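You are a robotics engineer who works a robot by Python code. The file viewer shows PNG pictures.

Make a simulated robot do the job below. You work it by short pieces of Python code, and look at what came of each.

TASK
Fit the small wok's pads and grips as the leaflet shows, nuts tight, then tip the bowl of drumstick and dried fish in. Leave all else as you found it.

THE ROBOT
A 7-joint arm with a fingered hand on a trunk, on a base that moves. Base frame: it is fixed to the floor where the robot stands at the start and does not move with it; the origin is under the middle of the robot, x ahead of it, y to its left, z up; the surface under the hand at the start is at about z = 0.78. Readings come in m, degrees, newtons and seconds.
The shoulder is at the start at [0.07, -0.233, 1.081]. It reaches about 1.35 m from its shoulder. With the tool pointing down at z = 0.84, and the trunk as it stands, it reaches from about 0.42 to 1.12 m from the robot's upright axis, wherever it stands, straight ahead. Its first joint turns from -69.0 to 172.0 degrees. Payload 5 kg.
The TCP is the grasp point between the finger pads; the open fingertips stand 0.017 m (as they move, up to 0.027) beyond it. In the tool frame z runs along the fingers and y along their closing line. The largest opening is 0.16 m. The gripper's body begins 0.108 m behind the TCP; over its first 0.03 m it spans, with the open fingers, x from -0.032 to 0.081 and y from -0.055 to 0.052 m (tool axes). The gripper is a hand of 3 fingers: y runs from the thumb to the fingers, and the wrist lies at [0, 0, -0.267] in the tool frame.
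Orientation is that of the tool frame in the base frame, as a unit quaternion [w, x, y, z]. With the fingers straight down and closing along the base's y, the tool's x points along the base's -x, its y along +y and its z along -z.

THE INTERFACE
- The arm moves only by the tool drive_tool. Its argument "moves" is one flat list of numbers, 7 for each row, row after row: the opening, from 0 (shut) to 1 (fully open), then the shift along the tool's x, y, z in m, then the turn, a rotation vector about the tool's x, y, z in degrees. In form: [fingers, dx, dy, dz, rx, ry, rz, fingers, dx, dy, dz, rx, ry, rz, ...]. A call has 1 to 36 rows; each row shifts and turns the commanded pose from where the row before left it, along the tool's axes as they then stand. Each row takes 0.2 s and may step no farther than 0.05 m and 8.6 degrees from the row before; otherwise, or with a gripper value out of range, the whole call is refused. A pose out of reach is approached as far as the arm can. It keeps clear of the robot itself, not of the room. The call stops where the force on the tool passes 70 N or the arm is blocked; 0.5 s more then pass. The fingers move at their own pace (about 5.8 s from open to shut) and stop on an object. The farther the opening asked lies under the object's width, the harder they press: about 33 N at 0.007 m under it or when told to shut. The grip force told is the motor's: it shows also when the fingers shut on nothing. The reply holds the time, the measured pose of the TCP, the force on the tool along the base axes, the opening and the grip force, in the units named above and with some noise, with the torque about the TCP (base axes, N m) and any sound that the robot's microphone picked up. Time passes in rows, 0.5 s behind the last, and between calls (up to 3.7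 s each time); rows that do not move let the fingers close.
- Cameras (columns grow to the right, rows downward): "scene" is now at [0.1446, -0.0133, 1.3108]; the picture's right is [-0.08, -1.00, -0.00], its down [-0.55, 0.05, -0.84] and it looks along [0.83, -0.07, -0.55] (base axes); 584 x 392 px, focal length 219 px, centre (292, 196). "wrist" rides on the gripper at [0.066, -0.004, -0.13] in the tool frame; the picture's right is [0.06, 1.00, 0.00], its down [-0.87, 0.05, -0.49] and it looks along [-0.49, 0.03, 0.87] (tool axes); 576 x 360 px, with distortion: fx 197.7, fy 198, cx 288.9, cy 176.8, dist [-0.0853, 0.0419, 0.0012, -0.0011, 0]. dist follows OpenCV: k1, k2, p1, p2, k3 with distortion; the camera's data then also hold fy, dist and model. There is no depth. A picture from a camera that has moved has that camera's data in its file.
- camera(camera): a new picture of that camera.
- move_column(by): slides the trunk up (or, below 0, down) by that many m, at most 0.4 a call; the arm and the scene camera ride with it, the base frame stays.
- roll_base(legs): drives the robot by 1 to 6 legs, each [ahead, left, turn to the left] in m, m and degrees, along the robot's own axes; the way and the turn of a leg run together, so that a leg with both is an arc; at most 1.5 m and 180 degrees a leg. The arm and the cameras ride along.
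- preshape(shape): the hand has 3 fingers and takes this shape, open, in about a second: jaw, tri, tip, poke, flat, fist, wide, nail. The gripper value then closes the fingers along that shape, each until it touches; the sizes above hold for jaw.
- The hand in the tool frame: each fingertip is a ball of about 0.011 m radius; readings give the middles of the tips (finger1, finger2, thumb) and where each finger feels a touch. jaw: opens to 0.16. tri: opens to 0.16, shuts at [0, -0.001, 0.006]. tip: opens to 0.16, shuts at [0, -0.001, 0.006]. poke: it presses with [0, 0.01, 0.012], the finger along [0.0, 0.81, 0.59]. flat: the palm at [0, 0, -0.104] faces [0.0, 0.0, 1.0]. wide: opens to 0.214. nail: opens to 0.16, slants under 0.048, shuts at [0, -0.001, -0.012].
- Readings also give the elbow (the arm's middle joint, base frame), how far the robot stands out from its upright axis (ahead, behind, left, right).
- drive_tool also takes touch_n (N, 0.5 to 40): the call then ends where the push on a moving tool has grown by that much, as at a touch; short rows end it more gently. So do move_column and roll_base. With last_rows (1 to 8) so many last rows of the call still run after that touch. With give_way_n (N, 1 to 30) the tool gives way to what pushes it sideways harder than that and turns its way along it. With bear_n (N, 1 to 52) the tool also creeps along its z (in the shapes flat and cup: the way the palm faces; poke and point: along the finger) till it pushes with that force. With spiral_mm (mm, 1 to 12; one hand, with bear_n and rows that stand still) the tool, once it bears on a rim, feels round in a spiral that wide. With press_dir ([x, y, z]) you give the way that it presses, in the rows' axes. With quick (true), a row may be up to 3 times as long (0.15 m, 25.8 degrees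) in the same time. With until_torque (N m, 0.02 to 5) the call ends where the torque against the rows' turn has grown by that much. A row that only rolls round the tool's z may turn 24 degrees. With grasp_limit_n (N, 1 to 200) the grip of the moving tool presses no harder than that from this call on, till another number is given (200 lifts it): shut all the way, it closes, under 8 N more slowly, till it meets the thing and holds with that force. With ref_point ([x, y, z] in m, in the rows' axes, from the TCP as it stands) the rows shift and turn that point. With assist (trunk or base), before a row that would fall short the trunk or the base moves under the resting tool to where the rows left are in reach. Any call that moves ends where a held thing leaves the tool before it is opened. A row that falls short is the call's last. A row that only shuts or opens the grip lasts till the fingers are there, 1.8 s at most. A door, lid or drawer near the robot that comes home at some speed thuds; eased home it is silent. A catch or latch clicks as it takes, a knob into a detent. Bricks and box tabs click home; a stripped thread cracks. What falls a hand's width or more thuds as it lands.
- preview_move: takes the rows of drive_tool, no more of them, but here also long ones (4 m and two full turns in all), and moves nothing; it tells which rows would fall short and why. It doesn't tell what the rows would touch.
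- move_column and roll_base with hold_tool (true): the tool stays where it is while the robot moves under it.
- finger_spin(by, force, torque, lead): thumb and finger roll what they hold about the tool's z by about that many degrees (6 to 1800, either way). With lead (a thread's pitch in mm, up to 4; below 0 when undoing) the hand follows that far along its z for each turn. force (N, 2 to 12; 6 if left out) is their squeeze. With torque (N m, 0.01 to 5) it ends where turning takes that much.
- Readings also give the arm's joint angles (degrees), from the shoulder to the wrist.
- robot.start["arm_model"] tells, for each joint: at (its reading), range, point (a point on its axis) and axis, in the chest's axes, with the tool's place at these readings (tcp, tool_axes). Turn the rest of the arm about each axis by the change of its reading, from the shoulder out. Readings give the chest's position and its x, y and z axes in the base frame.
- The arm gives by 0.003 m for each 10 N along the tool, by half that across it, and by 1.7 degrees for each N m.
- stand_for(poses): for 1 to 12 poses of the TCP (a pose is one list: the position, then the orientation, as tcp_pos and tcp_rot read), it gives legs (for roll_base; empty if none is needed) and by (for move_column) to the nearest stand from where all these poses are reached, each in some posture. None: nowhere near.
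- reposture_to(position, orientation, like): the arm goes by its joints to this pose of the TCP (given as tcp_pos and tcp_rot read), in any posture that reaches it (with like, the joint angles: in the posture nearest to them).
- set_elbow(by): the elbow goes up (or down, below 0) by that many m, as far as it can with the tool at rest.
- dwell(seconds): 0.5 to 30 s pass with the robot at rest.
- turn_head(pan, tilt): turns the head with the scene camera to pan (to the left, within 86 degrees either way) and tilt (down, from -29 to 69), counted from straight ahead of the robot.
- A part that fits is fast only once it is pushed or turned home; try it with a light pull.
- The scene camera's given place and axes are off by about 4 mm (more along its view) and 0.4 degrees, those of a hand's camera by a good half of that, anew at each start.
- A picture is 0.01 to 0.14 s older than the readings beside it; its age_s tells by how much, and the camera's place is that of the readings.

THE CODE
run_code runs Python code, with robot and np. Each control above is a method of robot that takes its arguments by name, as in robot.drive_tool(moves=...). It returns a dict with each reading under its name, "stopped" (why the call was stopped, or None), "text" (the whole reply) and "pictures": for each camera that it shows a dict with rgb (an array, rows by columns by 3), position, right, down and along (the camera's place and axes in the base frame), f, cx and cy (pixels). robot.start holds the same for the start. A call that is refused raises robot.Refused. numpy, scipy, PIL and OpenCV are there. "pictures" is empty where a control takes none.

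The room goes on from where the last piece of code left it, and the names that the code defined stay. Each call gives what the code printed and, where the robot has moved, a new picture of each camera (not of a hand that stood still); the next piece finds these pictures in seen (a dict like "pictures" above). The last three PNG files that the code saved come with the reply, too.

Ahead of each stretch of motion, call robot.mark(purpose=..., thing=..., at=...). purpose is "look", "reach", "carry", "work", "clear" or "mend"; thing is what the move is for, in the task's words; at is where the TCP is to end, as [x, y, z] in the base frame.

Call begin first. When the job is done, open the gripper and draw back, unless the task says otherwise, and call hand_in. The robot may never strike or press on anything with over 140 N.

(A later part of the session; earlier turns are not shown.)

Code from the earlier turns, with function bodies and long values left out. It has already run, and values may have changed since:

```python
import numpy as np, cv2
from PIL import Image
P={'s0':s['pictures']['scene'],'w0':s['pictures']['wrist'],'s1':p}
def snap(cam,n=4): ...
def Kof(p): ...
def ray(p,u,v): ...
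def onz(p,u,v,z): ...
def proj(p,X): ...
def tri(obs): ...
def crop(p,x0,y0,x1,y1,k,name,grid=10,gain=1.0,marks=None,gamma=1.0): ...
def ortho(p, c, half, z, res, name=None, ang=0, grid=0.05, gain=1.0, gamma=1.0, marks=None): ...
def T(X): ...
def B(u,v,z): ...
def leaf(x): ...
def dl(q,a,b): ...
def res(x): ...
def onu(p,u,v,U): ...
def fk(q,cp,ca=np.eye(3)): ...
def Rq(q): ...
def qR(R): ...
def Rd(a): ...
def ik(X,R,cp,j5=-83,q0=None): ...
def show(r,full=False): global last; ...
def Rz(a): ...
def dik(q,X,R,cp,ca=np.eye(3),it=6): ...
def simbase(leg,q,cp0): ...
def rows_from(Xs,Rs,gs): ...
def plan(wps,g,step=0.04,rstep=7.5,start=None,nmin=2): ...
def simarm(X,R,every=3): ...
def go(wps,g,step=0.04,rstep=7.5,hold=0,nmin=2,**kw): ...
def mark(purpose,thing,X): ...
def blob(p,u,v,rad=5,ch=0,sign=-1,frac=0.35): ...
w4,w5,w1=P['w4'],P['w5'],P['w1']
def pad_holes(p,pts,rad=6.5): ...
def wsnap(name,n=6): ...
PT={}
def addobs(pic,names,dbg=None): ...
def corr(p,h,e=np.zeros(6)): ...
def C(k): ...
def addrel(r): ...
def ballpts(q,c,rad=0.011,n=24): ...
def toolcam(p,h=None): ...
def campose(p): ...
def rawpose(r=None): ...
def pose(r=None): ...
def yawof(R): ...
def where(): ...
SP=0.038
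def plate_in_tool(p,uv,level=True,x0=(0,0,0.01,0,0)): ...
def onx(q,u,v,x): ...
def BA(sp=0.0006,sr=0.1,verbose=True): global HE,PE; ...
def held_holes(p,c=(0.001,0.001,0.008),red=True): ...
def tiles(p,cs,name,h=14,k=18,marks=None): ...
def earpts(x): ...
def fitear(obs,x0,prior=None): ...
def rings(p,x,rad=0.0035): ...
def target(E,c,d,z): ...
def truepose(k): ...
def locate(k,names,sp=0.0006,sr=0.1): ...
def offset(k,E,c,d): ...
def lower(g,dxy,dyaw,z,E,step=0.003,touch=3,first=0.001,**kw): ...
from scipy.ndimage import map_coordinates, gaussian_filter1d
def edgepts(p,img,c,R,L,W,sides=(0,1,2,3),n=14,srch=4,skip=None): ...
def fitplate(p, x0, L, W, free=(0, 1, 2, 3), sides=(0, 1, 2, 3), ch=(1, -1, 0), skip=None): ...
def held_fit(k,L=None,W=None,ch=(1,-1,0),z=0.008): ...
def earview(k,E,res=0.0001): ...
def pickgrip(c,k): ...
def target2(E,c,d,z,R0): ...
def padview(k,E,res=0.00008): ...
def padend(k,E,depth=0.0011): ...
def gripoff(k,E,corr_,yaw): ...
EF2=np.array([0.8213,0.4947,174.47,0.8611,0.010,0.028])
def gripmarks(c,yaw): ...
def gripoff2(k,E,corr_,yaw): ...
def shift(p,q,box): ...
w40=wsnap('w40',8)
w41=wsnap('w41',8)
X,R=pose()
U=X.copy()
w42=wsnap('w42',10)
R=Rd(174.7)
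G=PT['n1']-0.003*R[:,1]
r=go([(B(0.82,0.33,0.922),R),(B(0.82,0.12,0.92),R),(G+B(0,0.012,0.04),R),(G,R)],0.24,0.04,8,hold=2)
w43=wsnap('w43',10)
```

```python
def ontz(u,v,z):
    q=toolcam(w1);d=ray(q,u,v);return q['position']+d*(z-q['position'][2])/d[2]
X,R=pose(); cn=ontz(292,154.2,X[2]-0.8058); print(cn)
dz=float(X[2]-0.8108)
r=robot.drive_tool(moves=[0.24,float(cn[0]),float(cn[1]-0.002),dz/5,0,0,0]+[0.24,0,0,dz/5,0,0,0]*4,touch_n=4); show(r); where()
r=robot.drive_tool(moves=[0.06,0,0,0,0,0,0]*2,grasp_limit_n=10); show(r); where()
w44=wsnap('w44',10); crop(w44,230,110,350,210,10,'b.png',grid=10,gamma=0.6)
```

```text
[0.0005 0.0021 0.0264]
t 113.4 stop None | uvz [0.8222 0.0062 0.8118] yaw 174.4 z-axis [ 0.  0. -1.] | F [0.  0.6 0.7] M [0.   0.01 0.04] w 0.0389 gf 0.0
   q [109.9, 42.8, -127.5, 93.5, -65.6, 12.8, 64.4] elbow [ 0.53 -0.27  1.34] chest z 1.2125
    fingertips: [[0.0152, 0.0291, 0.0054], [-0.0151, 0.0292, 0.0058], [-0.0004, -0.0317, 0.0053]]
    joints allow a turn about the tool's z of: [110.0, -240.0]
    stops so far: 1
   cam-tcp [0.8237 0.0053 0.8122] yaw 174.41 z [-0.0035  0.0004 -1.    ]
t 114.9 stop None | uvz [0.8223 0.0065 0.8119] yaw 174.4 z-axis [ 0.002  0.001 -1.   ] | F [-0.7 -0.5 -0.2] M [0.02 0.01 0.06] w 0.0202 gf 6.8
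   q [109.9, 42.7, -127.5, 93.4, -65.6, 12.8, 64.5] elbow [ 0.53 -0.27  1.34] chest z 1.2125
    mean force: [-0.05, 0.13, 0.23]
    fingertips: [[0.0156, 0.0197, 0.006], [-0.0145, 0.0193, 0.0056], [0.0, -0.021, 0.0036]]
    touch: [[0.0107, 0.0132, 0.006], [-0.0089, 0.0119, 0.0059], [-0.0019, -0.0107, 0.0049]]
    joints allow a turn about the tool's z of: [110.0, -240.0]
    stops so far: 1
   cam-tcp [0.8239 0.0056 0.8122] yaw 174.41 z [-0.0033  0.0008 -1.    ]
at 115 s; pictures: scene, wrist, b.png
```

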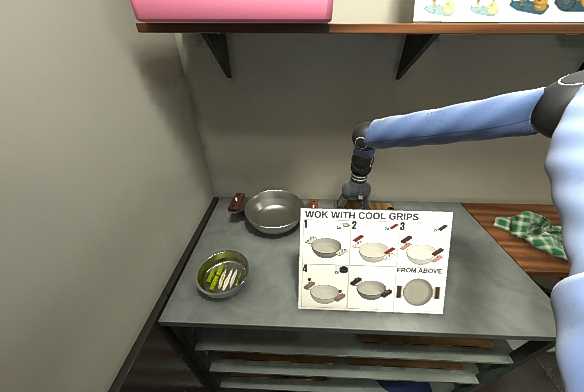

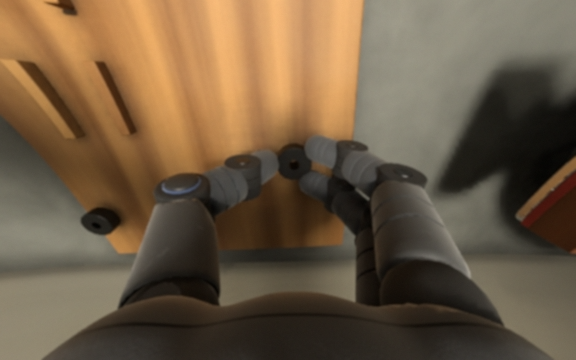

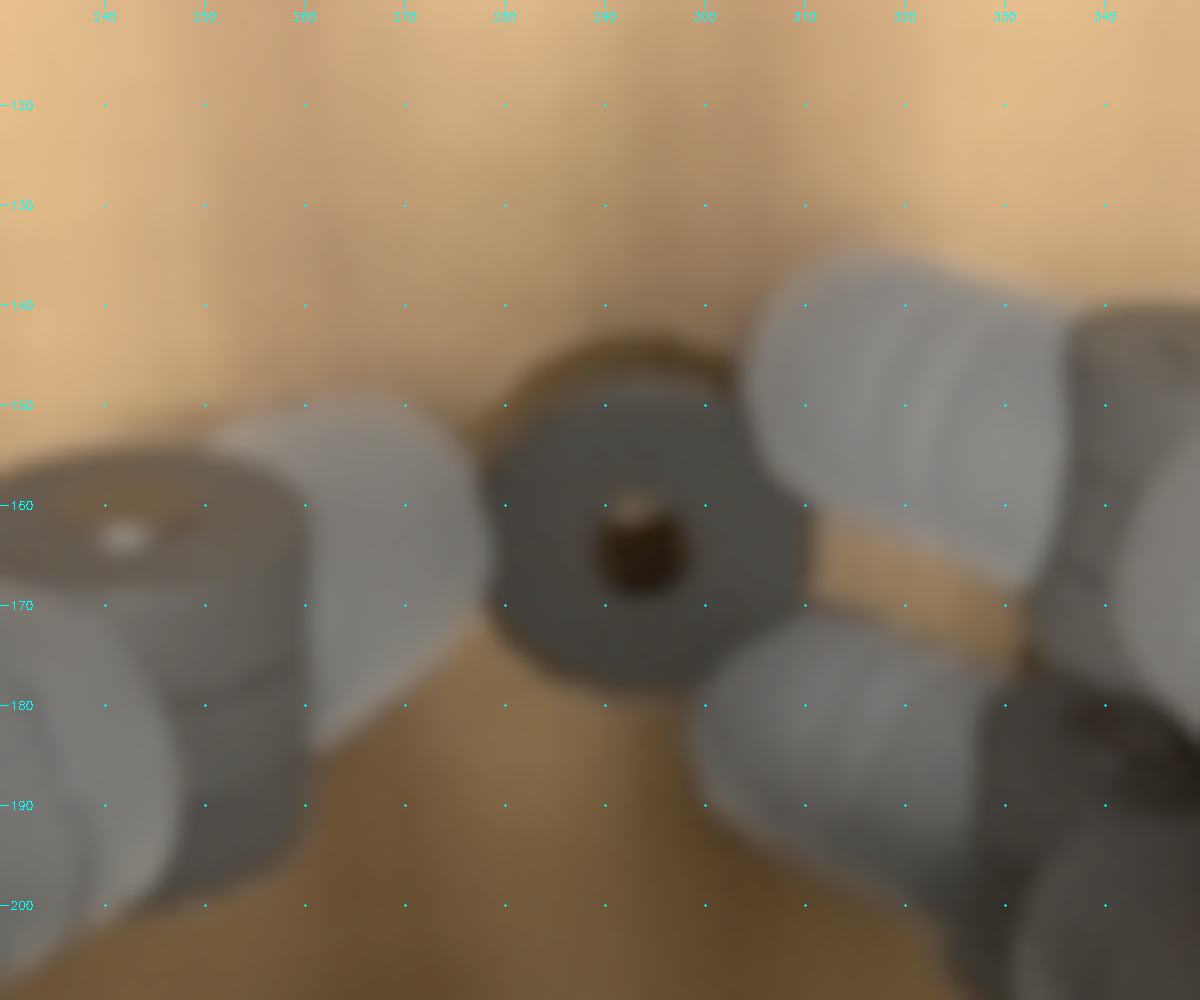

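```python
cn=ontz(293.7,164.1,0.006); print(cn)
print(T(onz(C('w32'),294.0,107.9,0.875)),T(onz(C('w32'),287.8,184.5,0.875)),T(onz(C('w32'),291.3,155,0.889)))
print(T(onz(C('w42'),292.5,106.6,0.875)),T(onz(C('w42'),286.8,183.8,0.875)),T(onz(C('w42'),289.8,154.5,0.889)))
SN=(onz(C('w32'),294.0,107.9,0.875)+onz(C('w32'),287.8,184.5,0.875))/2; SF=(onz(C('w42'),292.5,106.6,0.875)+onz(C('w42'),286.8,183.8,0.875))/2
X,R=pose(); Rg=Rd(174.5); G=SN-Rg@cn; G[2]=0.9125
mark('carry','first nut',[G[0],G[1],0.907])
r=go([(X+[0,0,0.02],R),(X+B(-0.004,0.035,0.088),Rg),(G+B(0.003,-0.035,0.008),Rg),(G,Rg)],0.06,0.025,hold=3); where()
w45=wsnap('w45',12); crop(w45,230,70,350,210,9,'a.png',grid=10,gamma=0.6)
```

```text
[0.0009 0.0031 0.006 ]
[0.7506 0.1747 0.875 ] [0.8263 0.1667 0.875 ] [0.7878 0.1713 0.889 ]
[0.7816 0.4975 0.875 ] [0.8578 0.49   0.875 ] [0.8194 0.494  0.889 ]
t 118.5 stop None | uvz [0.7849 0.169  0.9119] yaw 174.4 z-axis [ 0.003 -0.001 -1.   ] | F [-0.2 -0.2  0.1] M [-0.02 -0.03  0.03] w 0.0198 gf 6.5
   q [114.0, 32.7, -119.9, 97.9, -71.0, 17.3, 78.6] elbow [ 0.56 -0.18  1.4 ] chest z 1.2118
    mean force: [0.29, 0.16, -0.38]
    fingertips: [[0.0148, 0.0207, 0.0055], [-0.0145, 0.0193, 0.0056], [-0.0014, -0.0202, 0.0039]]
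    touch: [[0.0111, 0.0128, 0.0054], [-0.0084, 0.012, 0.0048], [-0.001, -0.0101, 0.0052]]
    joints allow a turn about the tool's z of: [90.0, -260.0]
    stops so far: 1
   cam-tcp [0.7837 0.1681 0.9123] yaw 174.46 z [-0.0028 -0.0002 -1.    ]
at 119 s; pictures: scene, wrist, a.png
```

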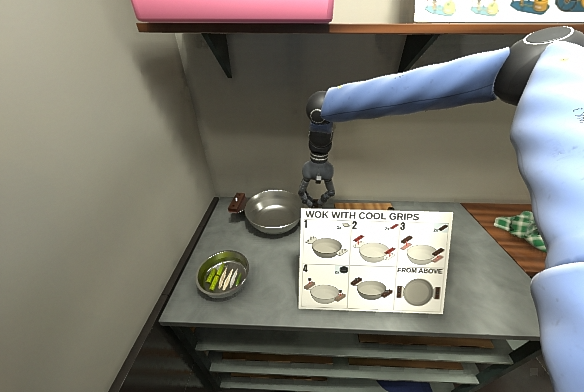

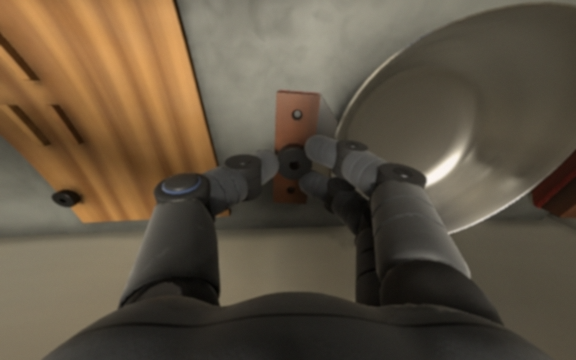

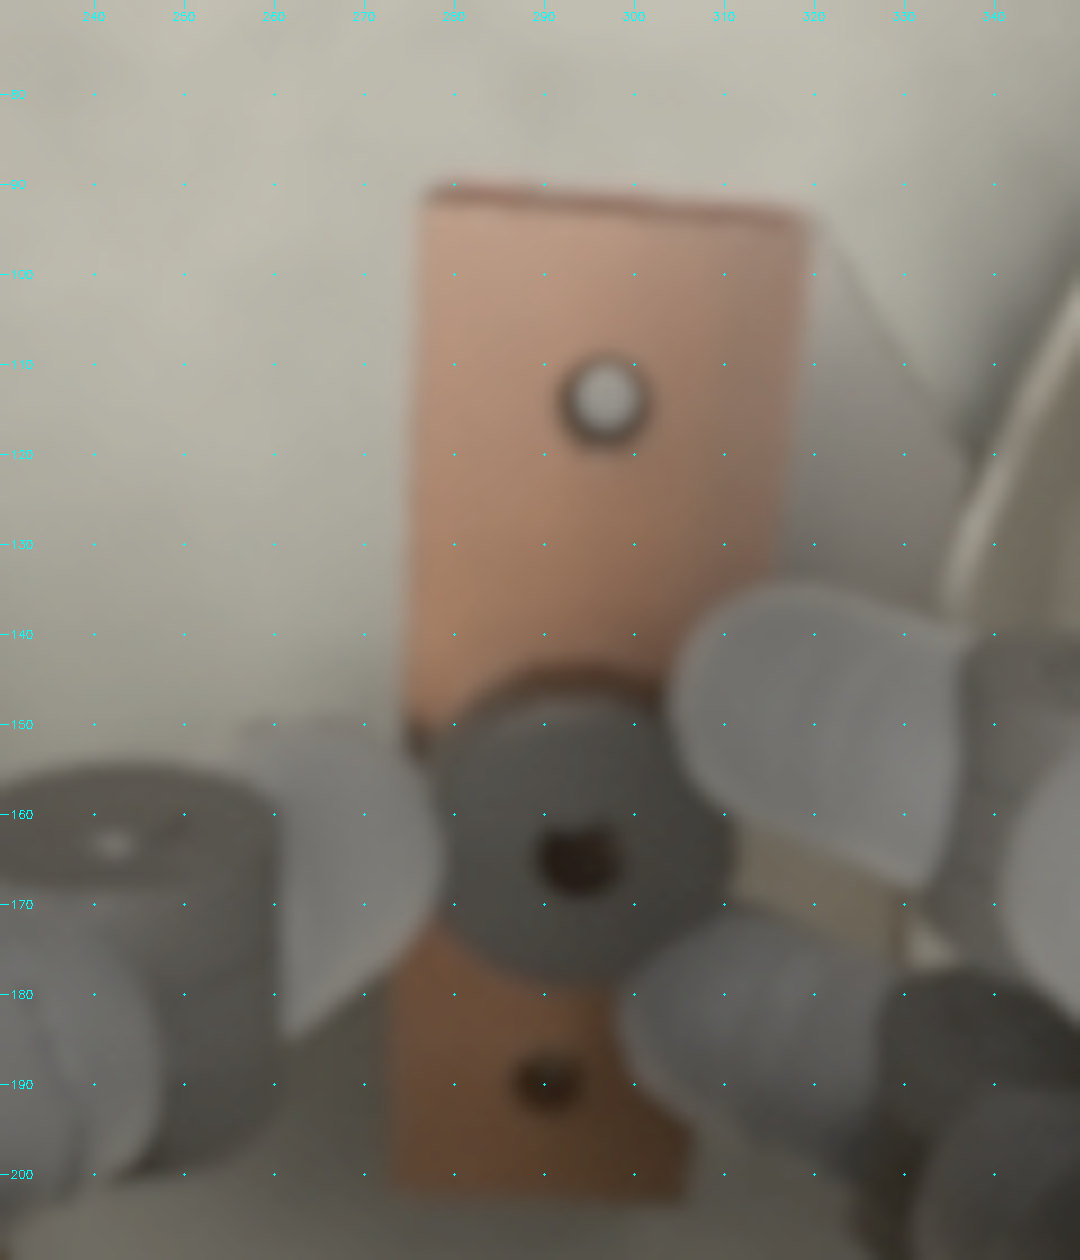

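```python
def nutoff(k,S,cn,corr_=(0.0003,0.0003)):
    p=C(k);Rw=Rd(174.5);H=[];uv=[]
    for sg in (1,-1):
        u,v=proj(p,S+sg*SP*Rw[:,0])[0];o=blob(p,u,v,rad=8 if sg>0 else 6.5,ch=[1,0,-1] if sg>0 else 0);uv.append(o[1:]);H.append(onz(p,*o[1:],0.875))
    X,R=truepose(k);e=Rw.T@((H[0]+H[1])/2-(X+R@(cn+[0,0,0.013])));e[:2]+=corr_
    print(k,np.round(uv,1).tolist(),'span %.2f'%(np.linalg.norm(H[0]-H[1])*1e3),'stud',T((H[0]+H[1])/2),'offset mm',(e*1e3).round(2));return e
e=nutoff('w45',SN,cn)
r=robot.drive_tool(moves=[0.06,float(e[0])/2,float(e[1])/2,0.0003,0,0,0]*2+[0.06,0,0,0,0,0,0]*2); show(r); where()
w46=wsnap('w46',12); e=nutoff('w46',SN,cn)
```

```text
w45 [[296.6, 114.6], [290.3, 189.9]] span 76.46 stud [0.7898 0.1713 0.875 ] offset mm [-6.28  0.95 18.32]
t 119.4 stop None | uvz [0.7911 0.169  0.9115] yaw 174.4 z-axis [ 0.  0. -1.] | F [ 0.7  0.7 -0.5] M [ 0.04  0.02 -0.02] w 0.0182 gf 7.1
   q [113.7, 32.4, -120.0, 96.8, -71.0, 17.5, 77.9] elbow [ 0.56 -0.18  1.39] chest z 1.2118
    mean force: [0.33, -0.04, -0.04]
    fingertips: [[0.0153, 0.0201, 0.0057], [-0.0146, 0.0183, 0.0061], [-0.0003, -0.0209, 0.0047]]
    touch: [[0.0108, 0.0121, 0.0067], [-0.0093, 0.0124, 0.006], [-0.0005, -0.0108, 0.0053]]
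    joints allow a turn about the tool's z of: [90.0, -260.0]
    stops so far: 1
   cam-tcp [0.7909 0.1686 0.9119] yaw 174.44 z [-0.0017  0.0004 -1.    ]
w46 [[296.0, 106.5], [289.5, 185.2]] span 77.28 stud [0.7905 0.1713 0.875 ] offset mm [ 0.08 -0.19 17.89]
at 119 s; pictures: scene, wrist
```

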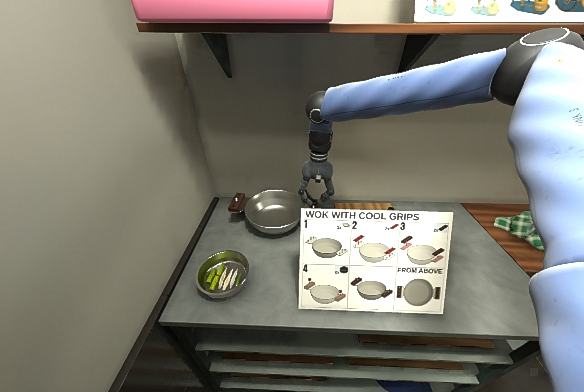

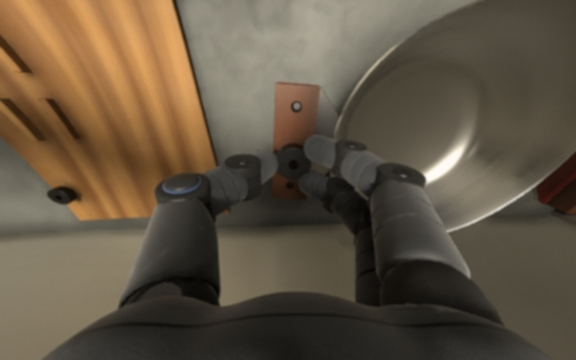

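```python
r=robot.drive_tool(moves=[0.06,0.0003,-0.0001,0.0008,0,0,0]+[0.06,0,0,0.001,0,0,0]*11,touch_n=2.5); show(r); where()
w47=wsnap('w47',12); e=nutoff('w47',SN,cn)
def side(ks,box=(262,128,326,200),k=8,gamma=0.55,name='a.png'):
    ims=[]
    for kk in ks:
        crop(P[kk],*box,k,'/tmp/t.bmp',grid=10,gamma=gamma);ims.append(np.array(Image.open('/tmp/t.bmp')))
    Image.fromarray(np.hstack(ims)).save(name)
side(['w45','w46','w47'])
```

```text
t 120.9 stop stopped in row 5: the force on the tool changed by as much as was asked; the commanded pose now lies on the row's line, as far along as the tool got | uvz [0.7929 0.1675 0.9095] yaw 174.4 z-axis [ 0.  0. -1.] | F [-0.4 -0.8 -0.4] M [-0.01  0.03 -0.01] w 0.0185 gf 8.5
   q [113.5, 32.4, -120.0, 96.5, -71.0, 17.4, 77.6] elbow [ 0.56 -0.18  1.39] chest z 1.2118
    fingertips: [[0.0153, 0.0201, 0.0057], [-0.0151, 0.0183, 0.0047], [-0.0003, -0.0209, 0.0047]]
    touch: [[0.011, 0.0127, 0.0059], [-0.0093, 0.0112, 0.0053], [-0.0017, -0.011, 0.0046]]
    joints allow a turn about the tool's z of: [90.0, -260.0]
    stops so far: 1
    stopped in row 5: the force on the tool changed by as much as was asked; the commanded pose now lies on the row's line, as far along as the tool got
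   cam-tcp [0.7921 0.1674 0.9092] yaw 174.38 z [-0.0034  0.0014 -1.    ]
w47 [[297.6, 104.9], [290.6, 185.0]] span 77.09 stud [0.7898 0.1713 0.875 ] offset mm [ 2.04  0.89 15.18]
at 121 s; pictures: scene, wrist, a.png
```

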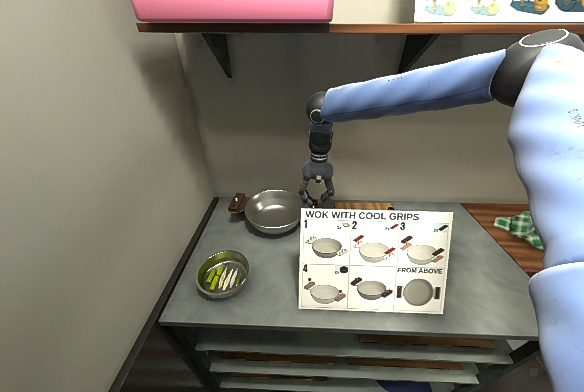

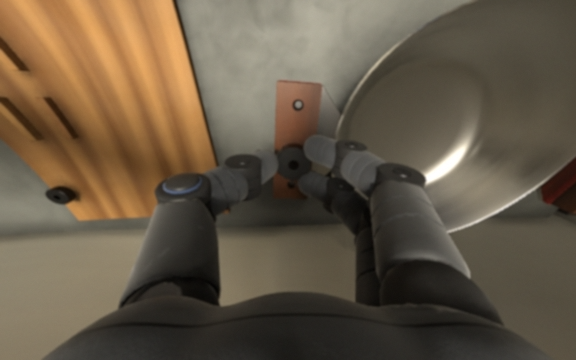

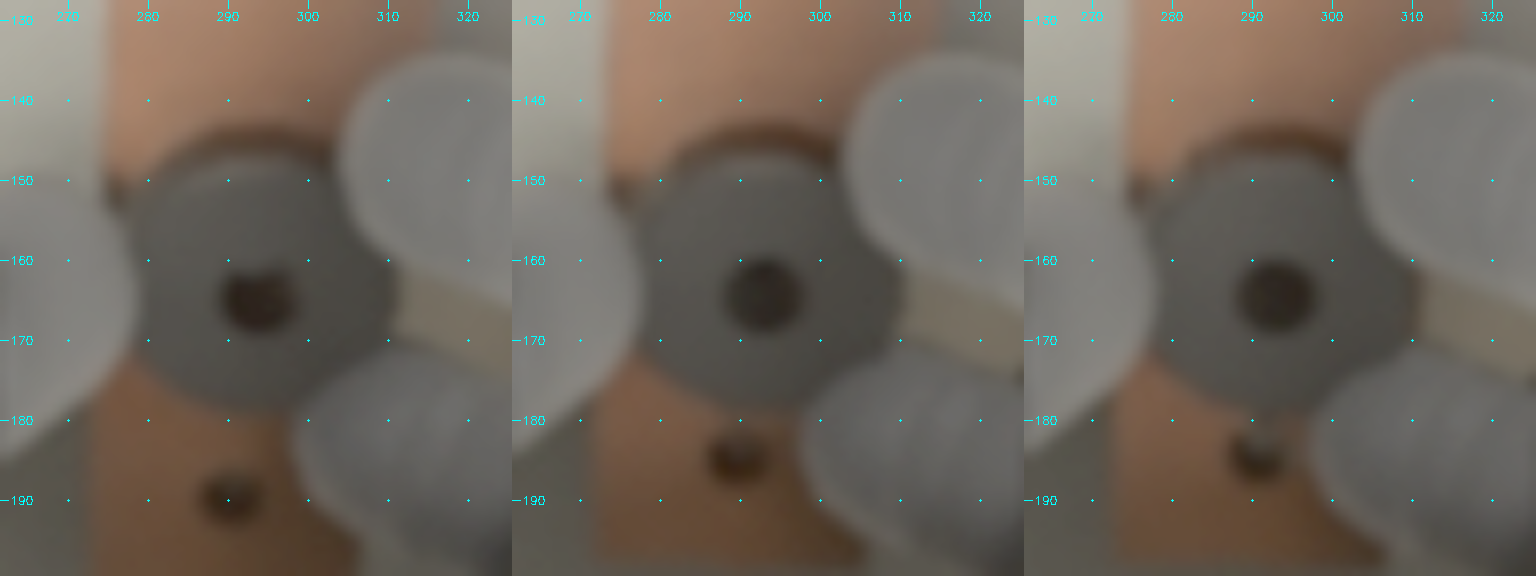

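```python
def nutc(k,z=0.006):
    o=blob(P[k],293,164.5,rad=8,ch=[1,1,1]);cn=ontz(*o[1:],z);print('   nut',np.round(o[1:],1),(cn*1e3).round(2));return cn
def nutoff(k,S,cn,corr_=(0.0003,0.0003),yaw=174.3):
    p=C(k);Rw=Rd(yaw)
    u,v=proj(p,S+SP*Rw[:,0])[0];o=blob(p,u,v,rad=8,ch=[1,0,-1]);H=onz(p,*o[1:],0.8755)-SP*Rw[:,0]
    X,R=truepose(k);e=Rw.T@(H-(X+R@(cn+[0,0,0.013])));e[:2]+=corr_
    print(k,np.round(o[1:],1),'stud',T(H),'offset mm',(e*1e3).round(2));return e
SN=B(0.7895,0.1713,0.875)
cn=nutc('w47'); nutoff('w46',SN,cn,yaw=174.0); e=nutoff('w47',SN,cn,yaw=174.0)
r=robot.drive_tool(moves=[0.06,float(e[0])/3,float(e[1])/3,0,0,0,0]*3+[0.06,0,0,0,0,0,0]*2); show(r); where()
w48=wsnap('w48',12); cn=nutc('w48'); e=nutoff('w48',SN,cn,yaw=174.0)
```

```text
nut [293.1 164.5] [0.44 2.68 6.  ]
w46 [296.  106.5] stud [0.7898 0.1713 0.8755] offset mm [ 1.22  0.2  17.39]
w47 [297.6 104.9] stud [0.7892 0.1715 0.8755] offset mm [ 3.09  1.39 14.67]
t 121.9 stop None | uvz [0.7895 0.1691 0.9084] yaw 174.4 z-axis [ 0.002  0.001 -1.   ] | F [ 0.1 -0.3 -0.2] M [-0.05  0.02 -0.03] w 0.0185 gf 6.8
   q [113.4, 32.4, -119.9, 97.0, -71.0, 17.2, 78.0] elbow [ 0.56 -0.18  1.39] chest z 1.2118
    mean force: [-0.27, -0.11, 0.15]
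    fingertips: [[0.0153, 0.0201, 0.0057], [-0.0151, 0.0183, 0.0047], [-0.0003, -0.0209, 0.0047]]
    touch: [[0.01, 0.0118, 0.006], [-0.0094, 0.0118, 0.0051], [-0.0005, -0.0105, 0.0042]]
    joints allow a turn about the tool's z of: [90.0, -260.0]
    stops so far: 1
   cam-tcp [0.789  0.1685 0.9087] yaw 174.41 z [-0.0012  0.0017 -1.    ]
   nut [292.8 165. ] [-0.   2.5  6. ]
w48 [295.8 109.2] stud [0.7895 0.171  0.8755] offset mm [ 0.02  0.3  14.22]
at 122 s; pictures: scene, wrist
```

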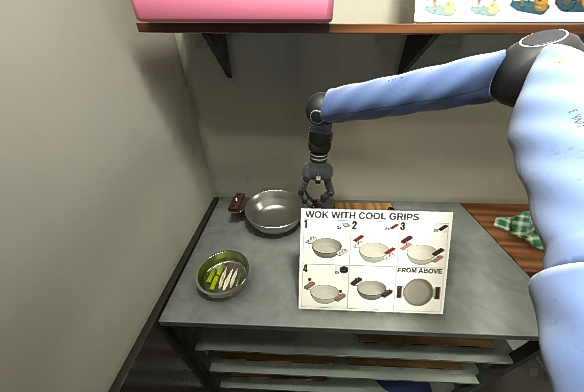

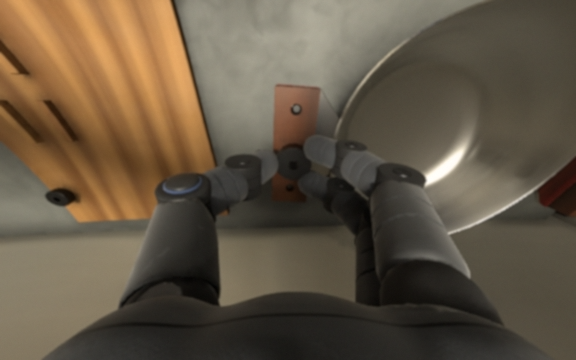

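```python
X,R=pose(); mark('work','first nut',X+[0,0,-0.014])
r=robot.drive_tool(moves=[0.06,0,0,0,0,0,0]*8,bear_n=2.5); show(r); where()
w49=wsnap('w49',12); cn=nutc('w49'); e=nutoff('w49',SN,cn,yaw=174.0); side(['w47','w48','w49'])
```

```text
t 124.0 stop None | uvz [0.7886 0.1697 0.9046] yaw 174.4 z-axis [ 0.002  0.001 -1.   ] | F [ 1.5 -0.6  0.4] M [-0.   -0.07 -0.03] w 0.0185 gf 8.1
   q [113.1, 32.4, -119.8, 97.1, -70.8, 16.8, 78.2] elbow [ 0.56 -0.18  1.39] chest z 1.2118
    mean force: [0.51, -0.54, 0.67]
    fingertips: [[0.0153, 0.0201, 0.0057], [-0.0151, 0.0183, 0.0047], [-0.0003, -0.0209, 0.0047]]
    touch: [[0.011, 0.0123, 0.0059], [-0.0091, 0.0119, 0.0052], [-0.0009, -0.0108, 0.0052]]
    joints allow a turn about the tool's z of: [90.0, -260.0]
    stops so far: 1
   cam-tcp [0.7891 0.1692 0.904 ] yaw 174.40 z [-0.0025  0.0026 -1.    ]
   nut [293.3 165.9] [-0.74  2.94  6.  ]
w49 [295.2 110.6] stud [0.7897 0.1711 0.8755] offset mm [ 0.48 -0.73  9.53]
at 124 s; pictures: scene, wrist, a.png
```

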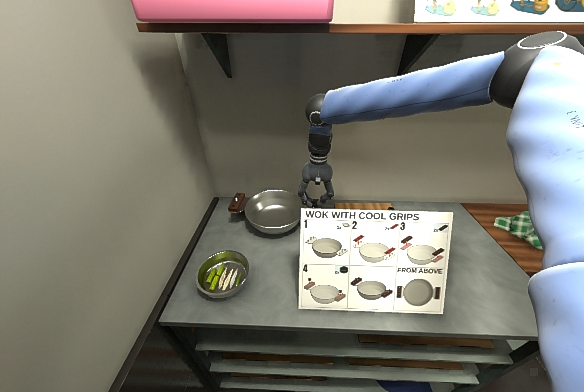

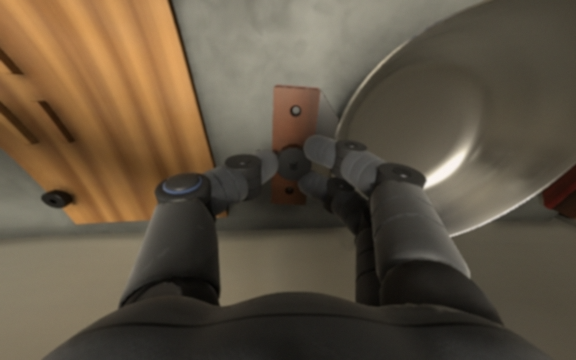

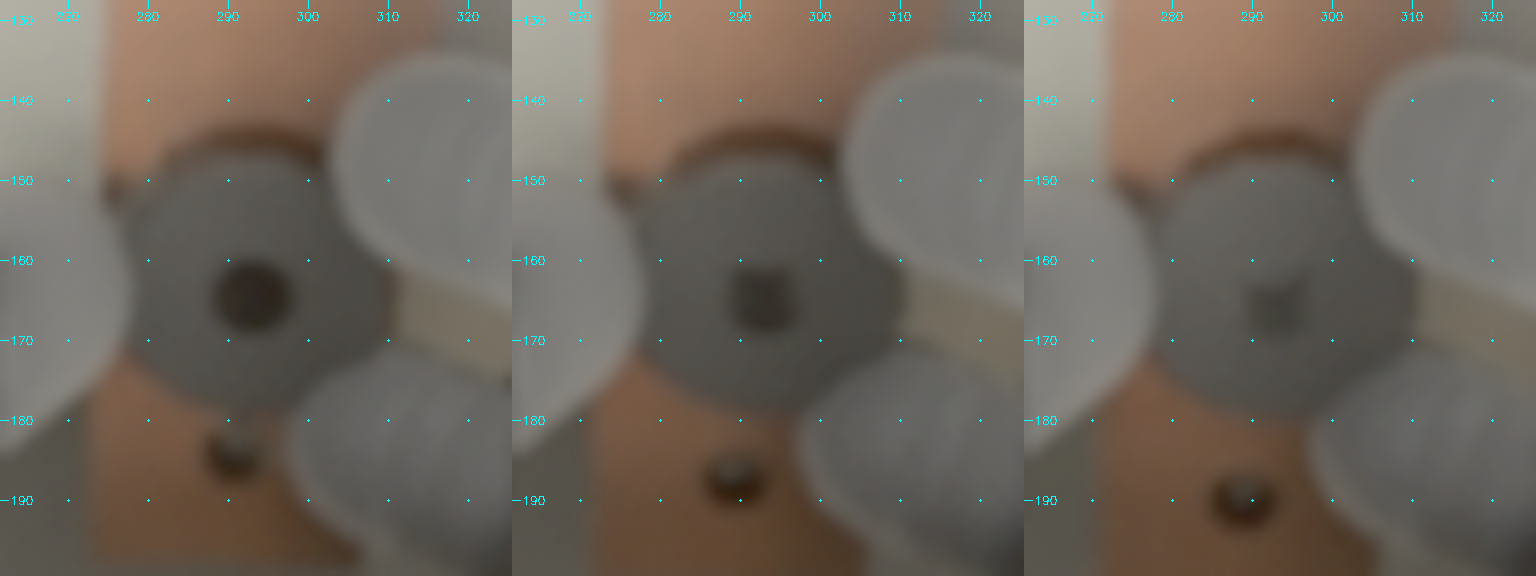

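```python
r=robot.drive_tool(moves=[0.06,-0.0001,-0.0001,0,0,0,0]*3+[0.06,0,0,0,0,0,0]*4,bear_n=2.5); show(r); where()
w50=wsnap('w50',12); e=nutoff('w50',SN,np.array([0.0004,0.0027,0.006]),yaw=174.0); side(['w48','w49','w50'])
```

```text
t 125.6 stop None | uvz [0.7896 0.1697 0.9008] yaw 174.4 z-axis [ 0.  0. -1.] | F [-0.3 -0.7  2.5] M [-0.01  0.04  0.02] w 0.0182 gf 9.8
   q [112.9, 32.4, -119.8, 96.9, -70.7, 16.8, 78.0] elbow [ 0.56 -0.18  1.39] chest z 1.2118
    mean force: [0.21, -0.2, 2.0]
    fingertips: [[0.0153, 0.0191, 0.0062], [-0.0151, 0.0183, 0.0047], [-0.0003, -0.0209, 0.0047]]
    touch: [[0.0111, 0.0117, 0.0058], [-0.0092, 0.0122, 0.0049], [-0.001, -0.0109, 0.0054]]
    joints allow a turn about the tool's z of: [90.0, -260.0]
    stops so far: 1
   cam-tcp [0.79   0.1691 0.9009] yaw 174.40 z [-0.0032  0.0016 -1.    ]
w50 [295.6 109.7] stud [0.7893 0.1712 0.8755] offset mm [ 0.67 -0.41  6.39]
at 126 s; pictures: scene, wrist, a.png
```

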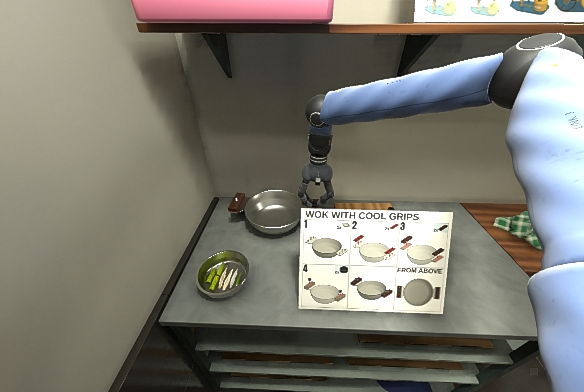

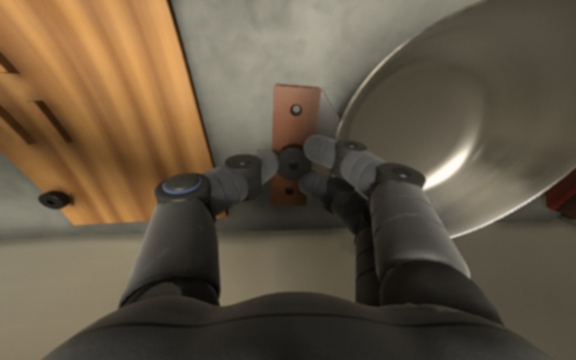

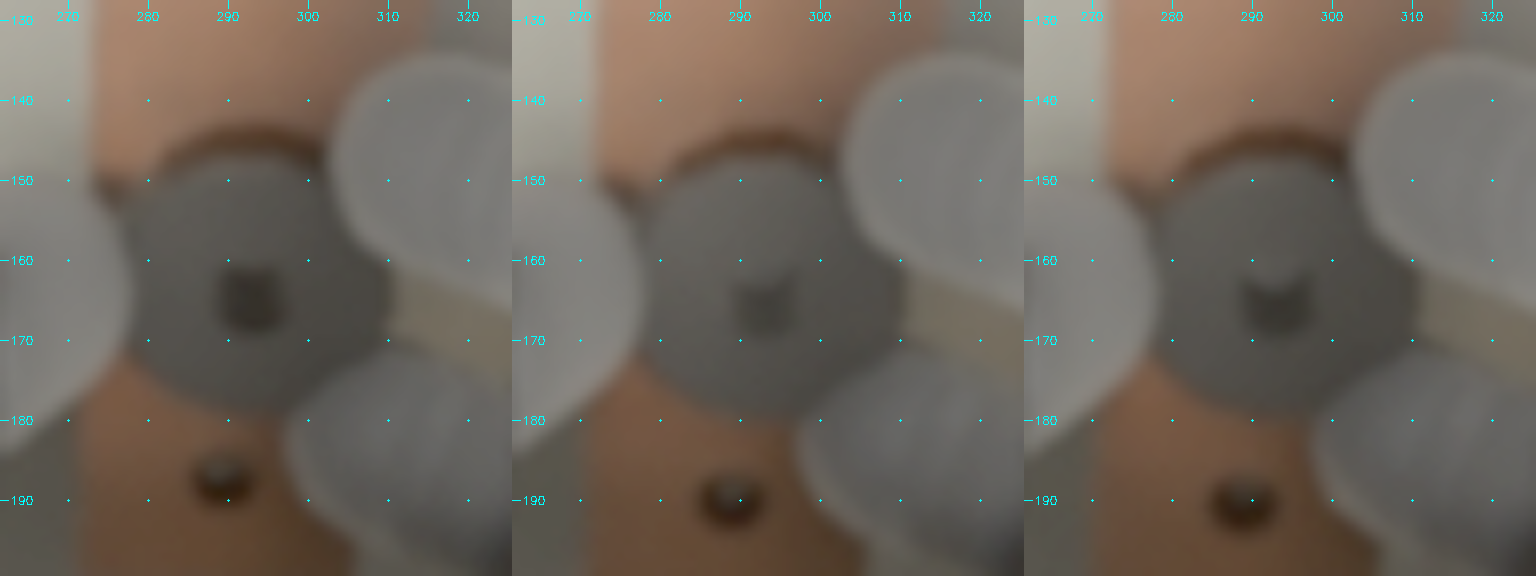

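```python
r=robot.finger_spin(by=360,force=6,torque=0.15,lead=1.5); show(r); where()
w51=wsnap('w51',12); e=nutoff('w51',SN,np.array([0.0004,0.0027,0.006]),yaw=174.0); side(['w49','w50','w51'])
```

```text
t 147.8 stop None | uvz [0.7896 0.1725 0.9002] yaw 174.3 z-axis [-0.002  0.006 -1.   ] | F [-0.4  0.2  0.5] M [-0.01 -0.04 -0.02] w 0.0253 gf 0.0
   q [102.1, 35.4, -102.5, 94.7, -83.6, 9.3, 74.6] elbow [ 0.57 -0.2   1.3 ] chest z 1.2119
    mean force: [0.99, 0.29, -0.44]
    fingertips: [[0.0157, 0.0211, 0.0074], [-0.0149, 0.0214, 0.0072], [-0.0005, -0.0262, 0.005]]
    stops so far: 1
    fingers rolled: 360.0
    strokes: 3
   cam-tcp [0.7895 0.1726 0.8994] yaw 174.28 z [-0.0058  0.005  -1.    ]
w51 [290.6 111.4] stud [0.7898 0.1709 0.8755] offset mm [-0.62 -4.1   4.92]
at 148 s; pictures: scene, wrist, a.png
```

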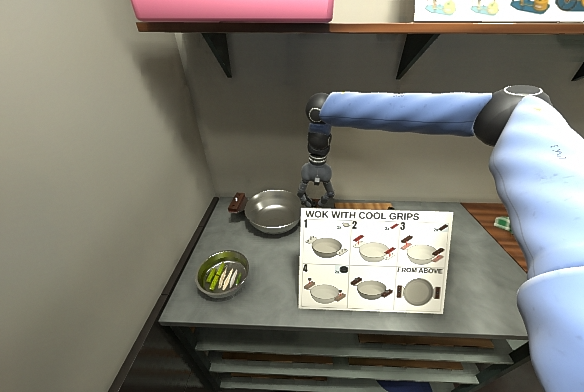

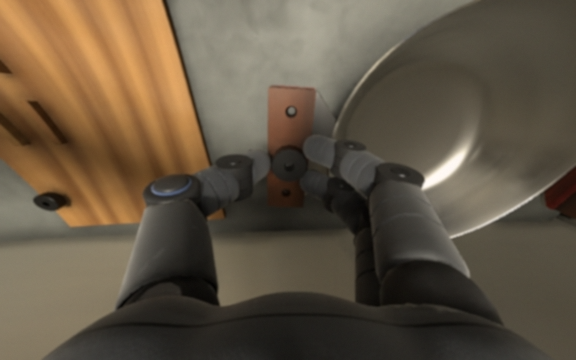

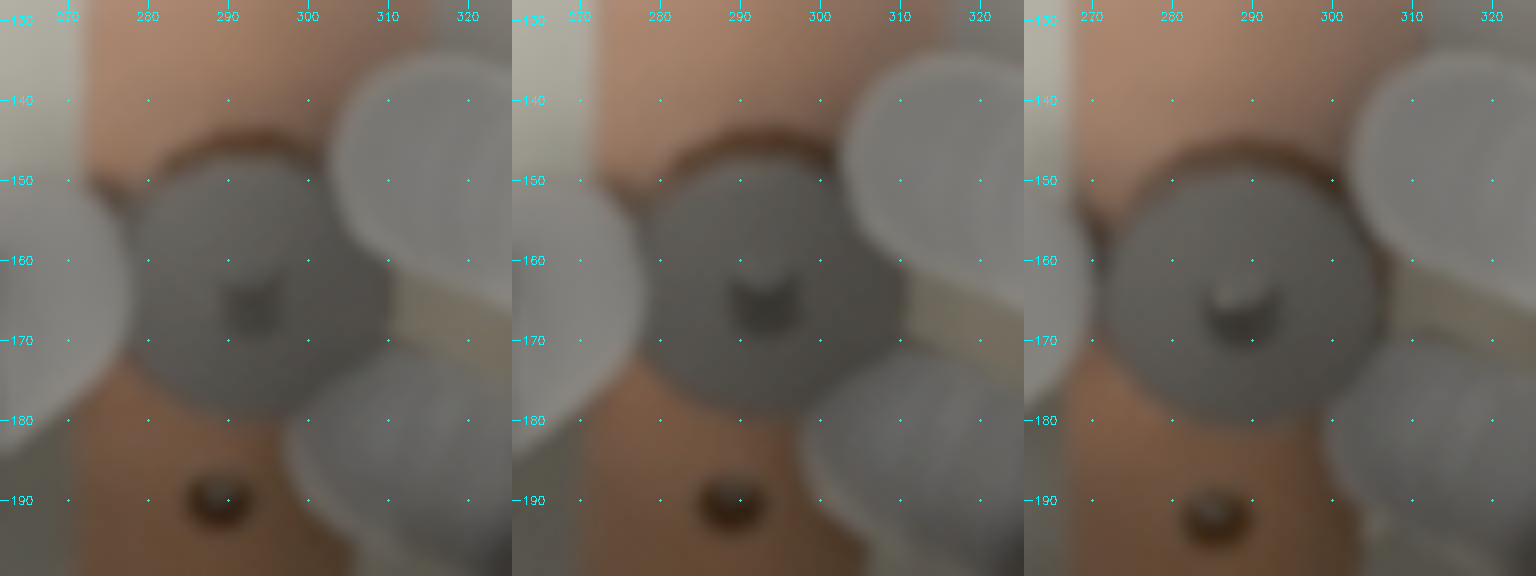

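```python
def nutz(k,S,yaw=174.0,verbose=True):
    p=C(k);Rw=Rd(yaw);img=p['rgb'].astype(float)@np.array([1,0,-1.])
    u,v=proj(p,S+SP*Rw[:,0])[0];o=blob(p,u,v,rad=8,ch=[1,0,-1]);H=onz(p,*o[1:],0.875)-SP*Rw[:,0]
    zs=np.arange(0.878,0.905,0.0001);t=np.radians(np.linspace(170,215,15))
    pr=[]
    for z in zs:
        uv=proj(p,np.r_[H[:2],z]+0.0135*(np.cos(t)[:,None]*Rw[:,0]+np.sin(t)[:,None]*Rw[:,1]));pr.append(map_coordinates(img,[uv[:,1],uv[:,0]],order=1).mean())
    z=zs[gaussian_filter1d(pr,15,order=1,mode='nearest').argmax()];print(k,'stud',T(H),'nut top over grip mm %.1f'%((z-0.875)*1e3));return z
for k in ('w48','w49','w50','w51'): nutz(k,SN)
r=robot.finger_spin(by=1800,force=6,torque=0.15,lead=1.4); show(r); where()
w52=wsnap('w52',12); nutz('w52',SN); side(['w50','w51','w52'])
```

```text
w48 stud [0.7896 0.171  0.875 ] nut top over grip mm 26.5
w49 stud [0.7898 0.1712 0.875 ] nut top over grip mm 22.4
w50 stud [0.7894 0.1712 0.875 ] nut top over grip mm 21.0
w51 stud [0.7899 0.1709 0.875 ] nut top over grip mm 19.6
t 218.7 stop None | uvz [0.8038 0.1833 0.8998] yaw 221.2 z-axis [-0.022  0.015 -1.   ] | F [0.6 0.2 0.5] M [ 0.07 -0.    0.  ] w 0.1029 gf 0.1
   q [101.5, 33.9, -102.0, 91.3, -83.9, 10.5, 26.0] elbow [ 0.58 -0.19  1.3 ] chest z 1.2088
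    mean force: [0.3, 0.17, -0.17]
    fingertips: [[0.0153, 0.0625, 0.0056], [-0.0156, 0.061, 0.0062], [-0.0001, -0.0638, 0.0044]]
    stops so far: 1
    fingers rolled: 225.0
    strokes: 7
   cam-tcp [0.8038 0.1833 0.8988] yaw 221.10 z [-0.0196  0.0156 -0.9997]
w52 stud [0.7859 0.1711 0.875 ] nut top over grip mm 30.0
at 219 s; pictures: scene, wrist, a.png
```

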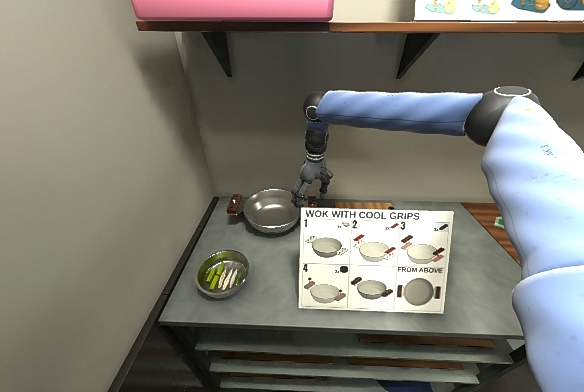

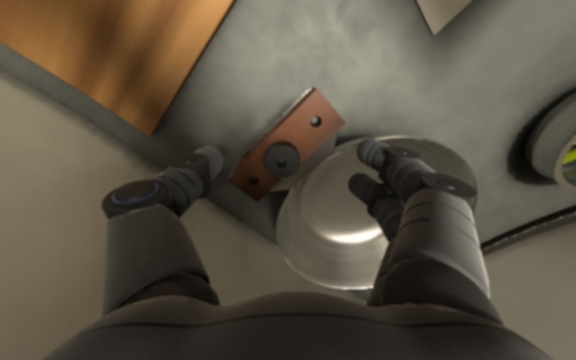

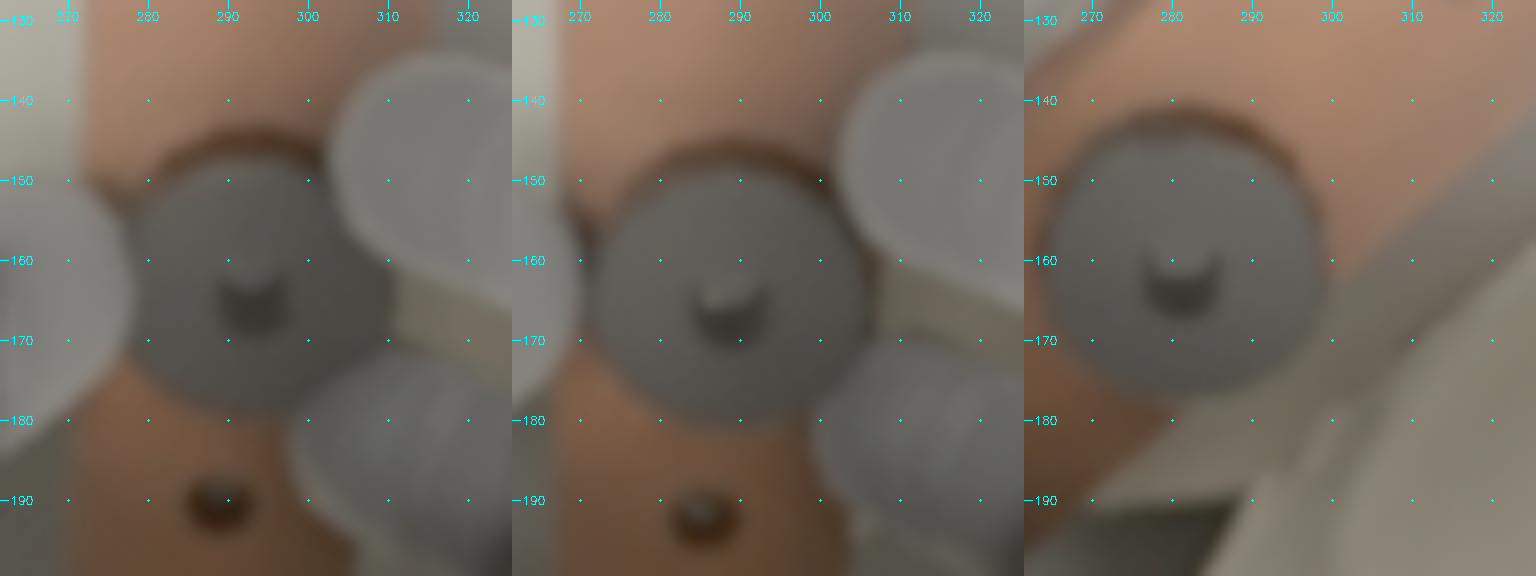

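```python
print(r['text'])
P['s6']=snap('scene',4)
ims=[]
for k in ('s5','s6'):
    crop(P[k],185,180,340,305,5,'/tmp/t.bmp',grid=10);ims.append(np.array(Image.open('/tmp/t.bmp')))
Image.fromarray(np.hstack(ims)).save('a.png')
crop(w52,215,75,365,215,8,'b.png',gamma=0.7)
c52=C('w52')
h0=blob(c52,316,121,rad=8,ch=[1,0,-1]);h2=blob(c52,253,181,rad=6.5)
a,b=onz(*h0,0.875),onz(*h2,0.875);print(T(a),T(b),np.linalg.norm(a-b),T((a+b)/2),np.degrees(np.arctan2(*T(a-b)[[1,0]])))
```

```text
t: 218.7
tcp_pos: [0.7169, -0.4072, 0.8998]
tcp_rot: [-0.003, 0.011, 1.0, 0.013]
force: [0.6, -0.3, 0.5]
mean force: [0.3, 0.17, -0.17]
wrist_torque: [0.05, -0.05, 0.0]
width: 0.1029
gripper_force: 0.1
shape: tip
fingertips: [[0.0153, 0.0625, 0.0056], [-0.0156, 0.061, 0.0062], [-0.0001, -0.0638, 0.0044]]
joint angles: [101.5, 33.9, -102.0, 91.3, -83.9, 10.5, 26.0]
elbow: [0.3056, -0.5313, 1.3001]
trunk travel left (down, up): [-0.6, 0.34]
robot x, y, heading: [0.119, 0.1982, -32.1]
stands out: [0.895, 0.28, 0.28, 0.612]
chest position: [0.1202, 0.1928, 1.2088]
chest axes: [[0.8456, -0.5337, -0.0051], [0.5337, 0.8456, 0.0037], [0.0024, -0.0058, 1.0]]
head pan, tilt: [-7.9, 36.0]
stops so far: 1
fingers rolled: 225.0
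strokes: 7
[0.7676 0.1773 0.875 ] [0.8441 0.1771 0.875 ] 0.07645014739849249 [0.8058 0.1772 0.875 ] 179.81396250824866
at 219 s; pictures: a.png, b.png
```

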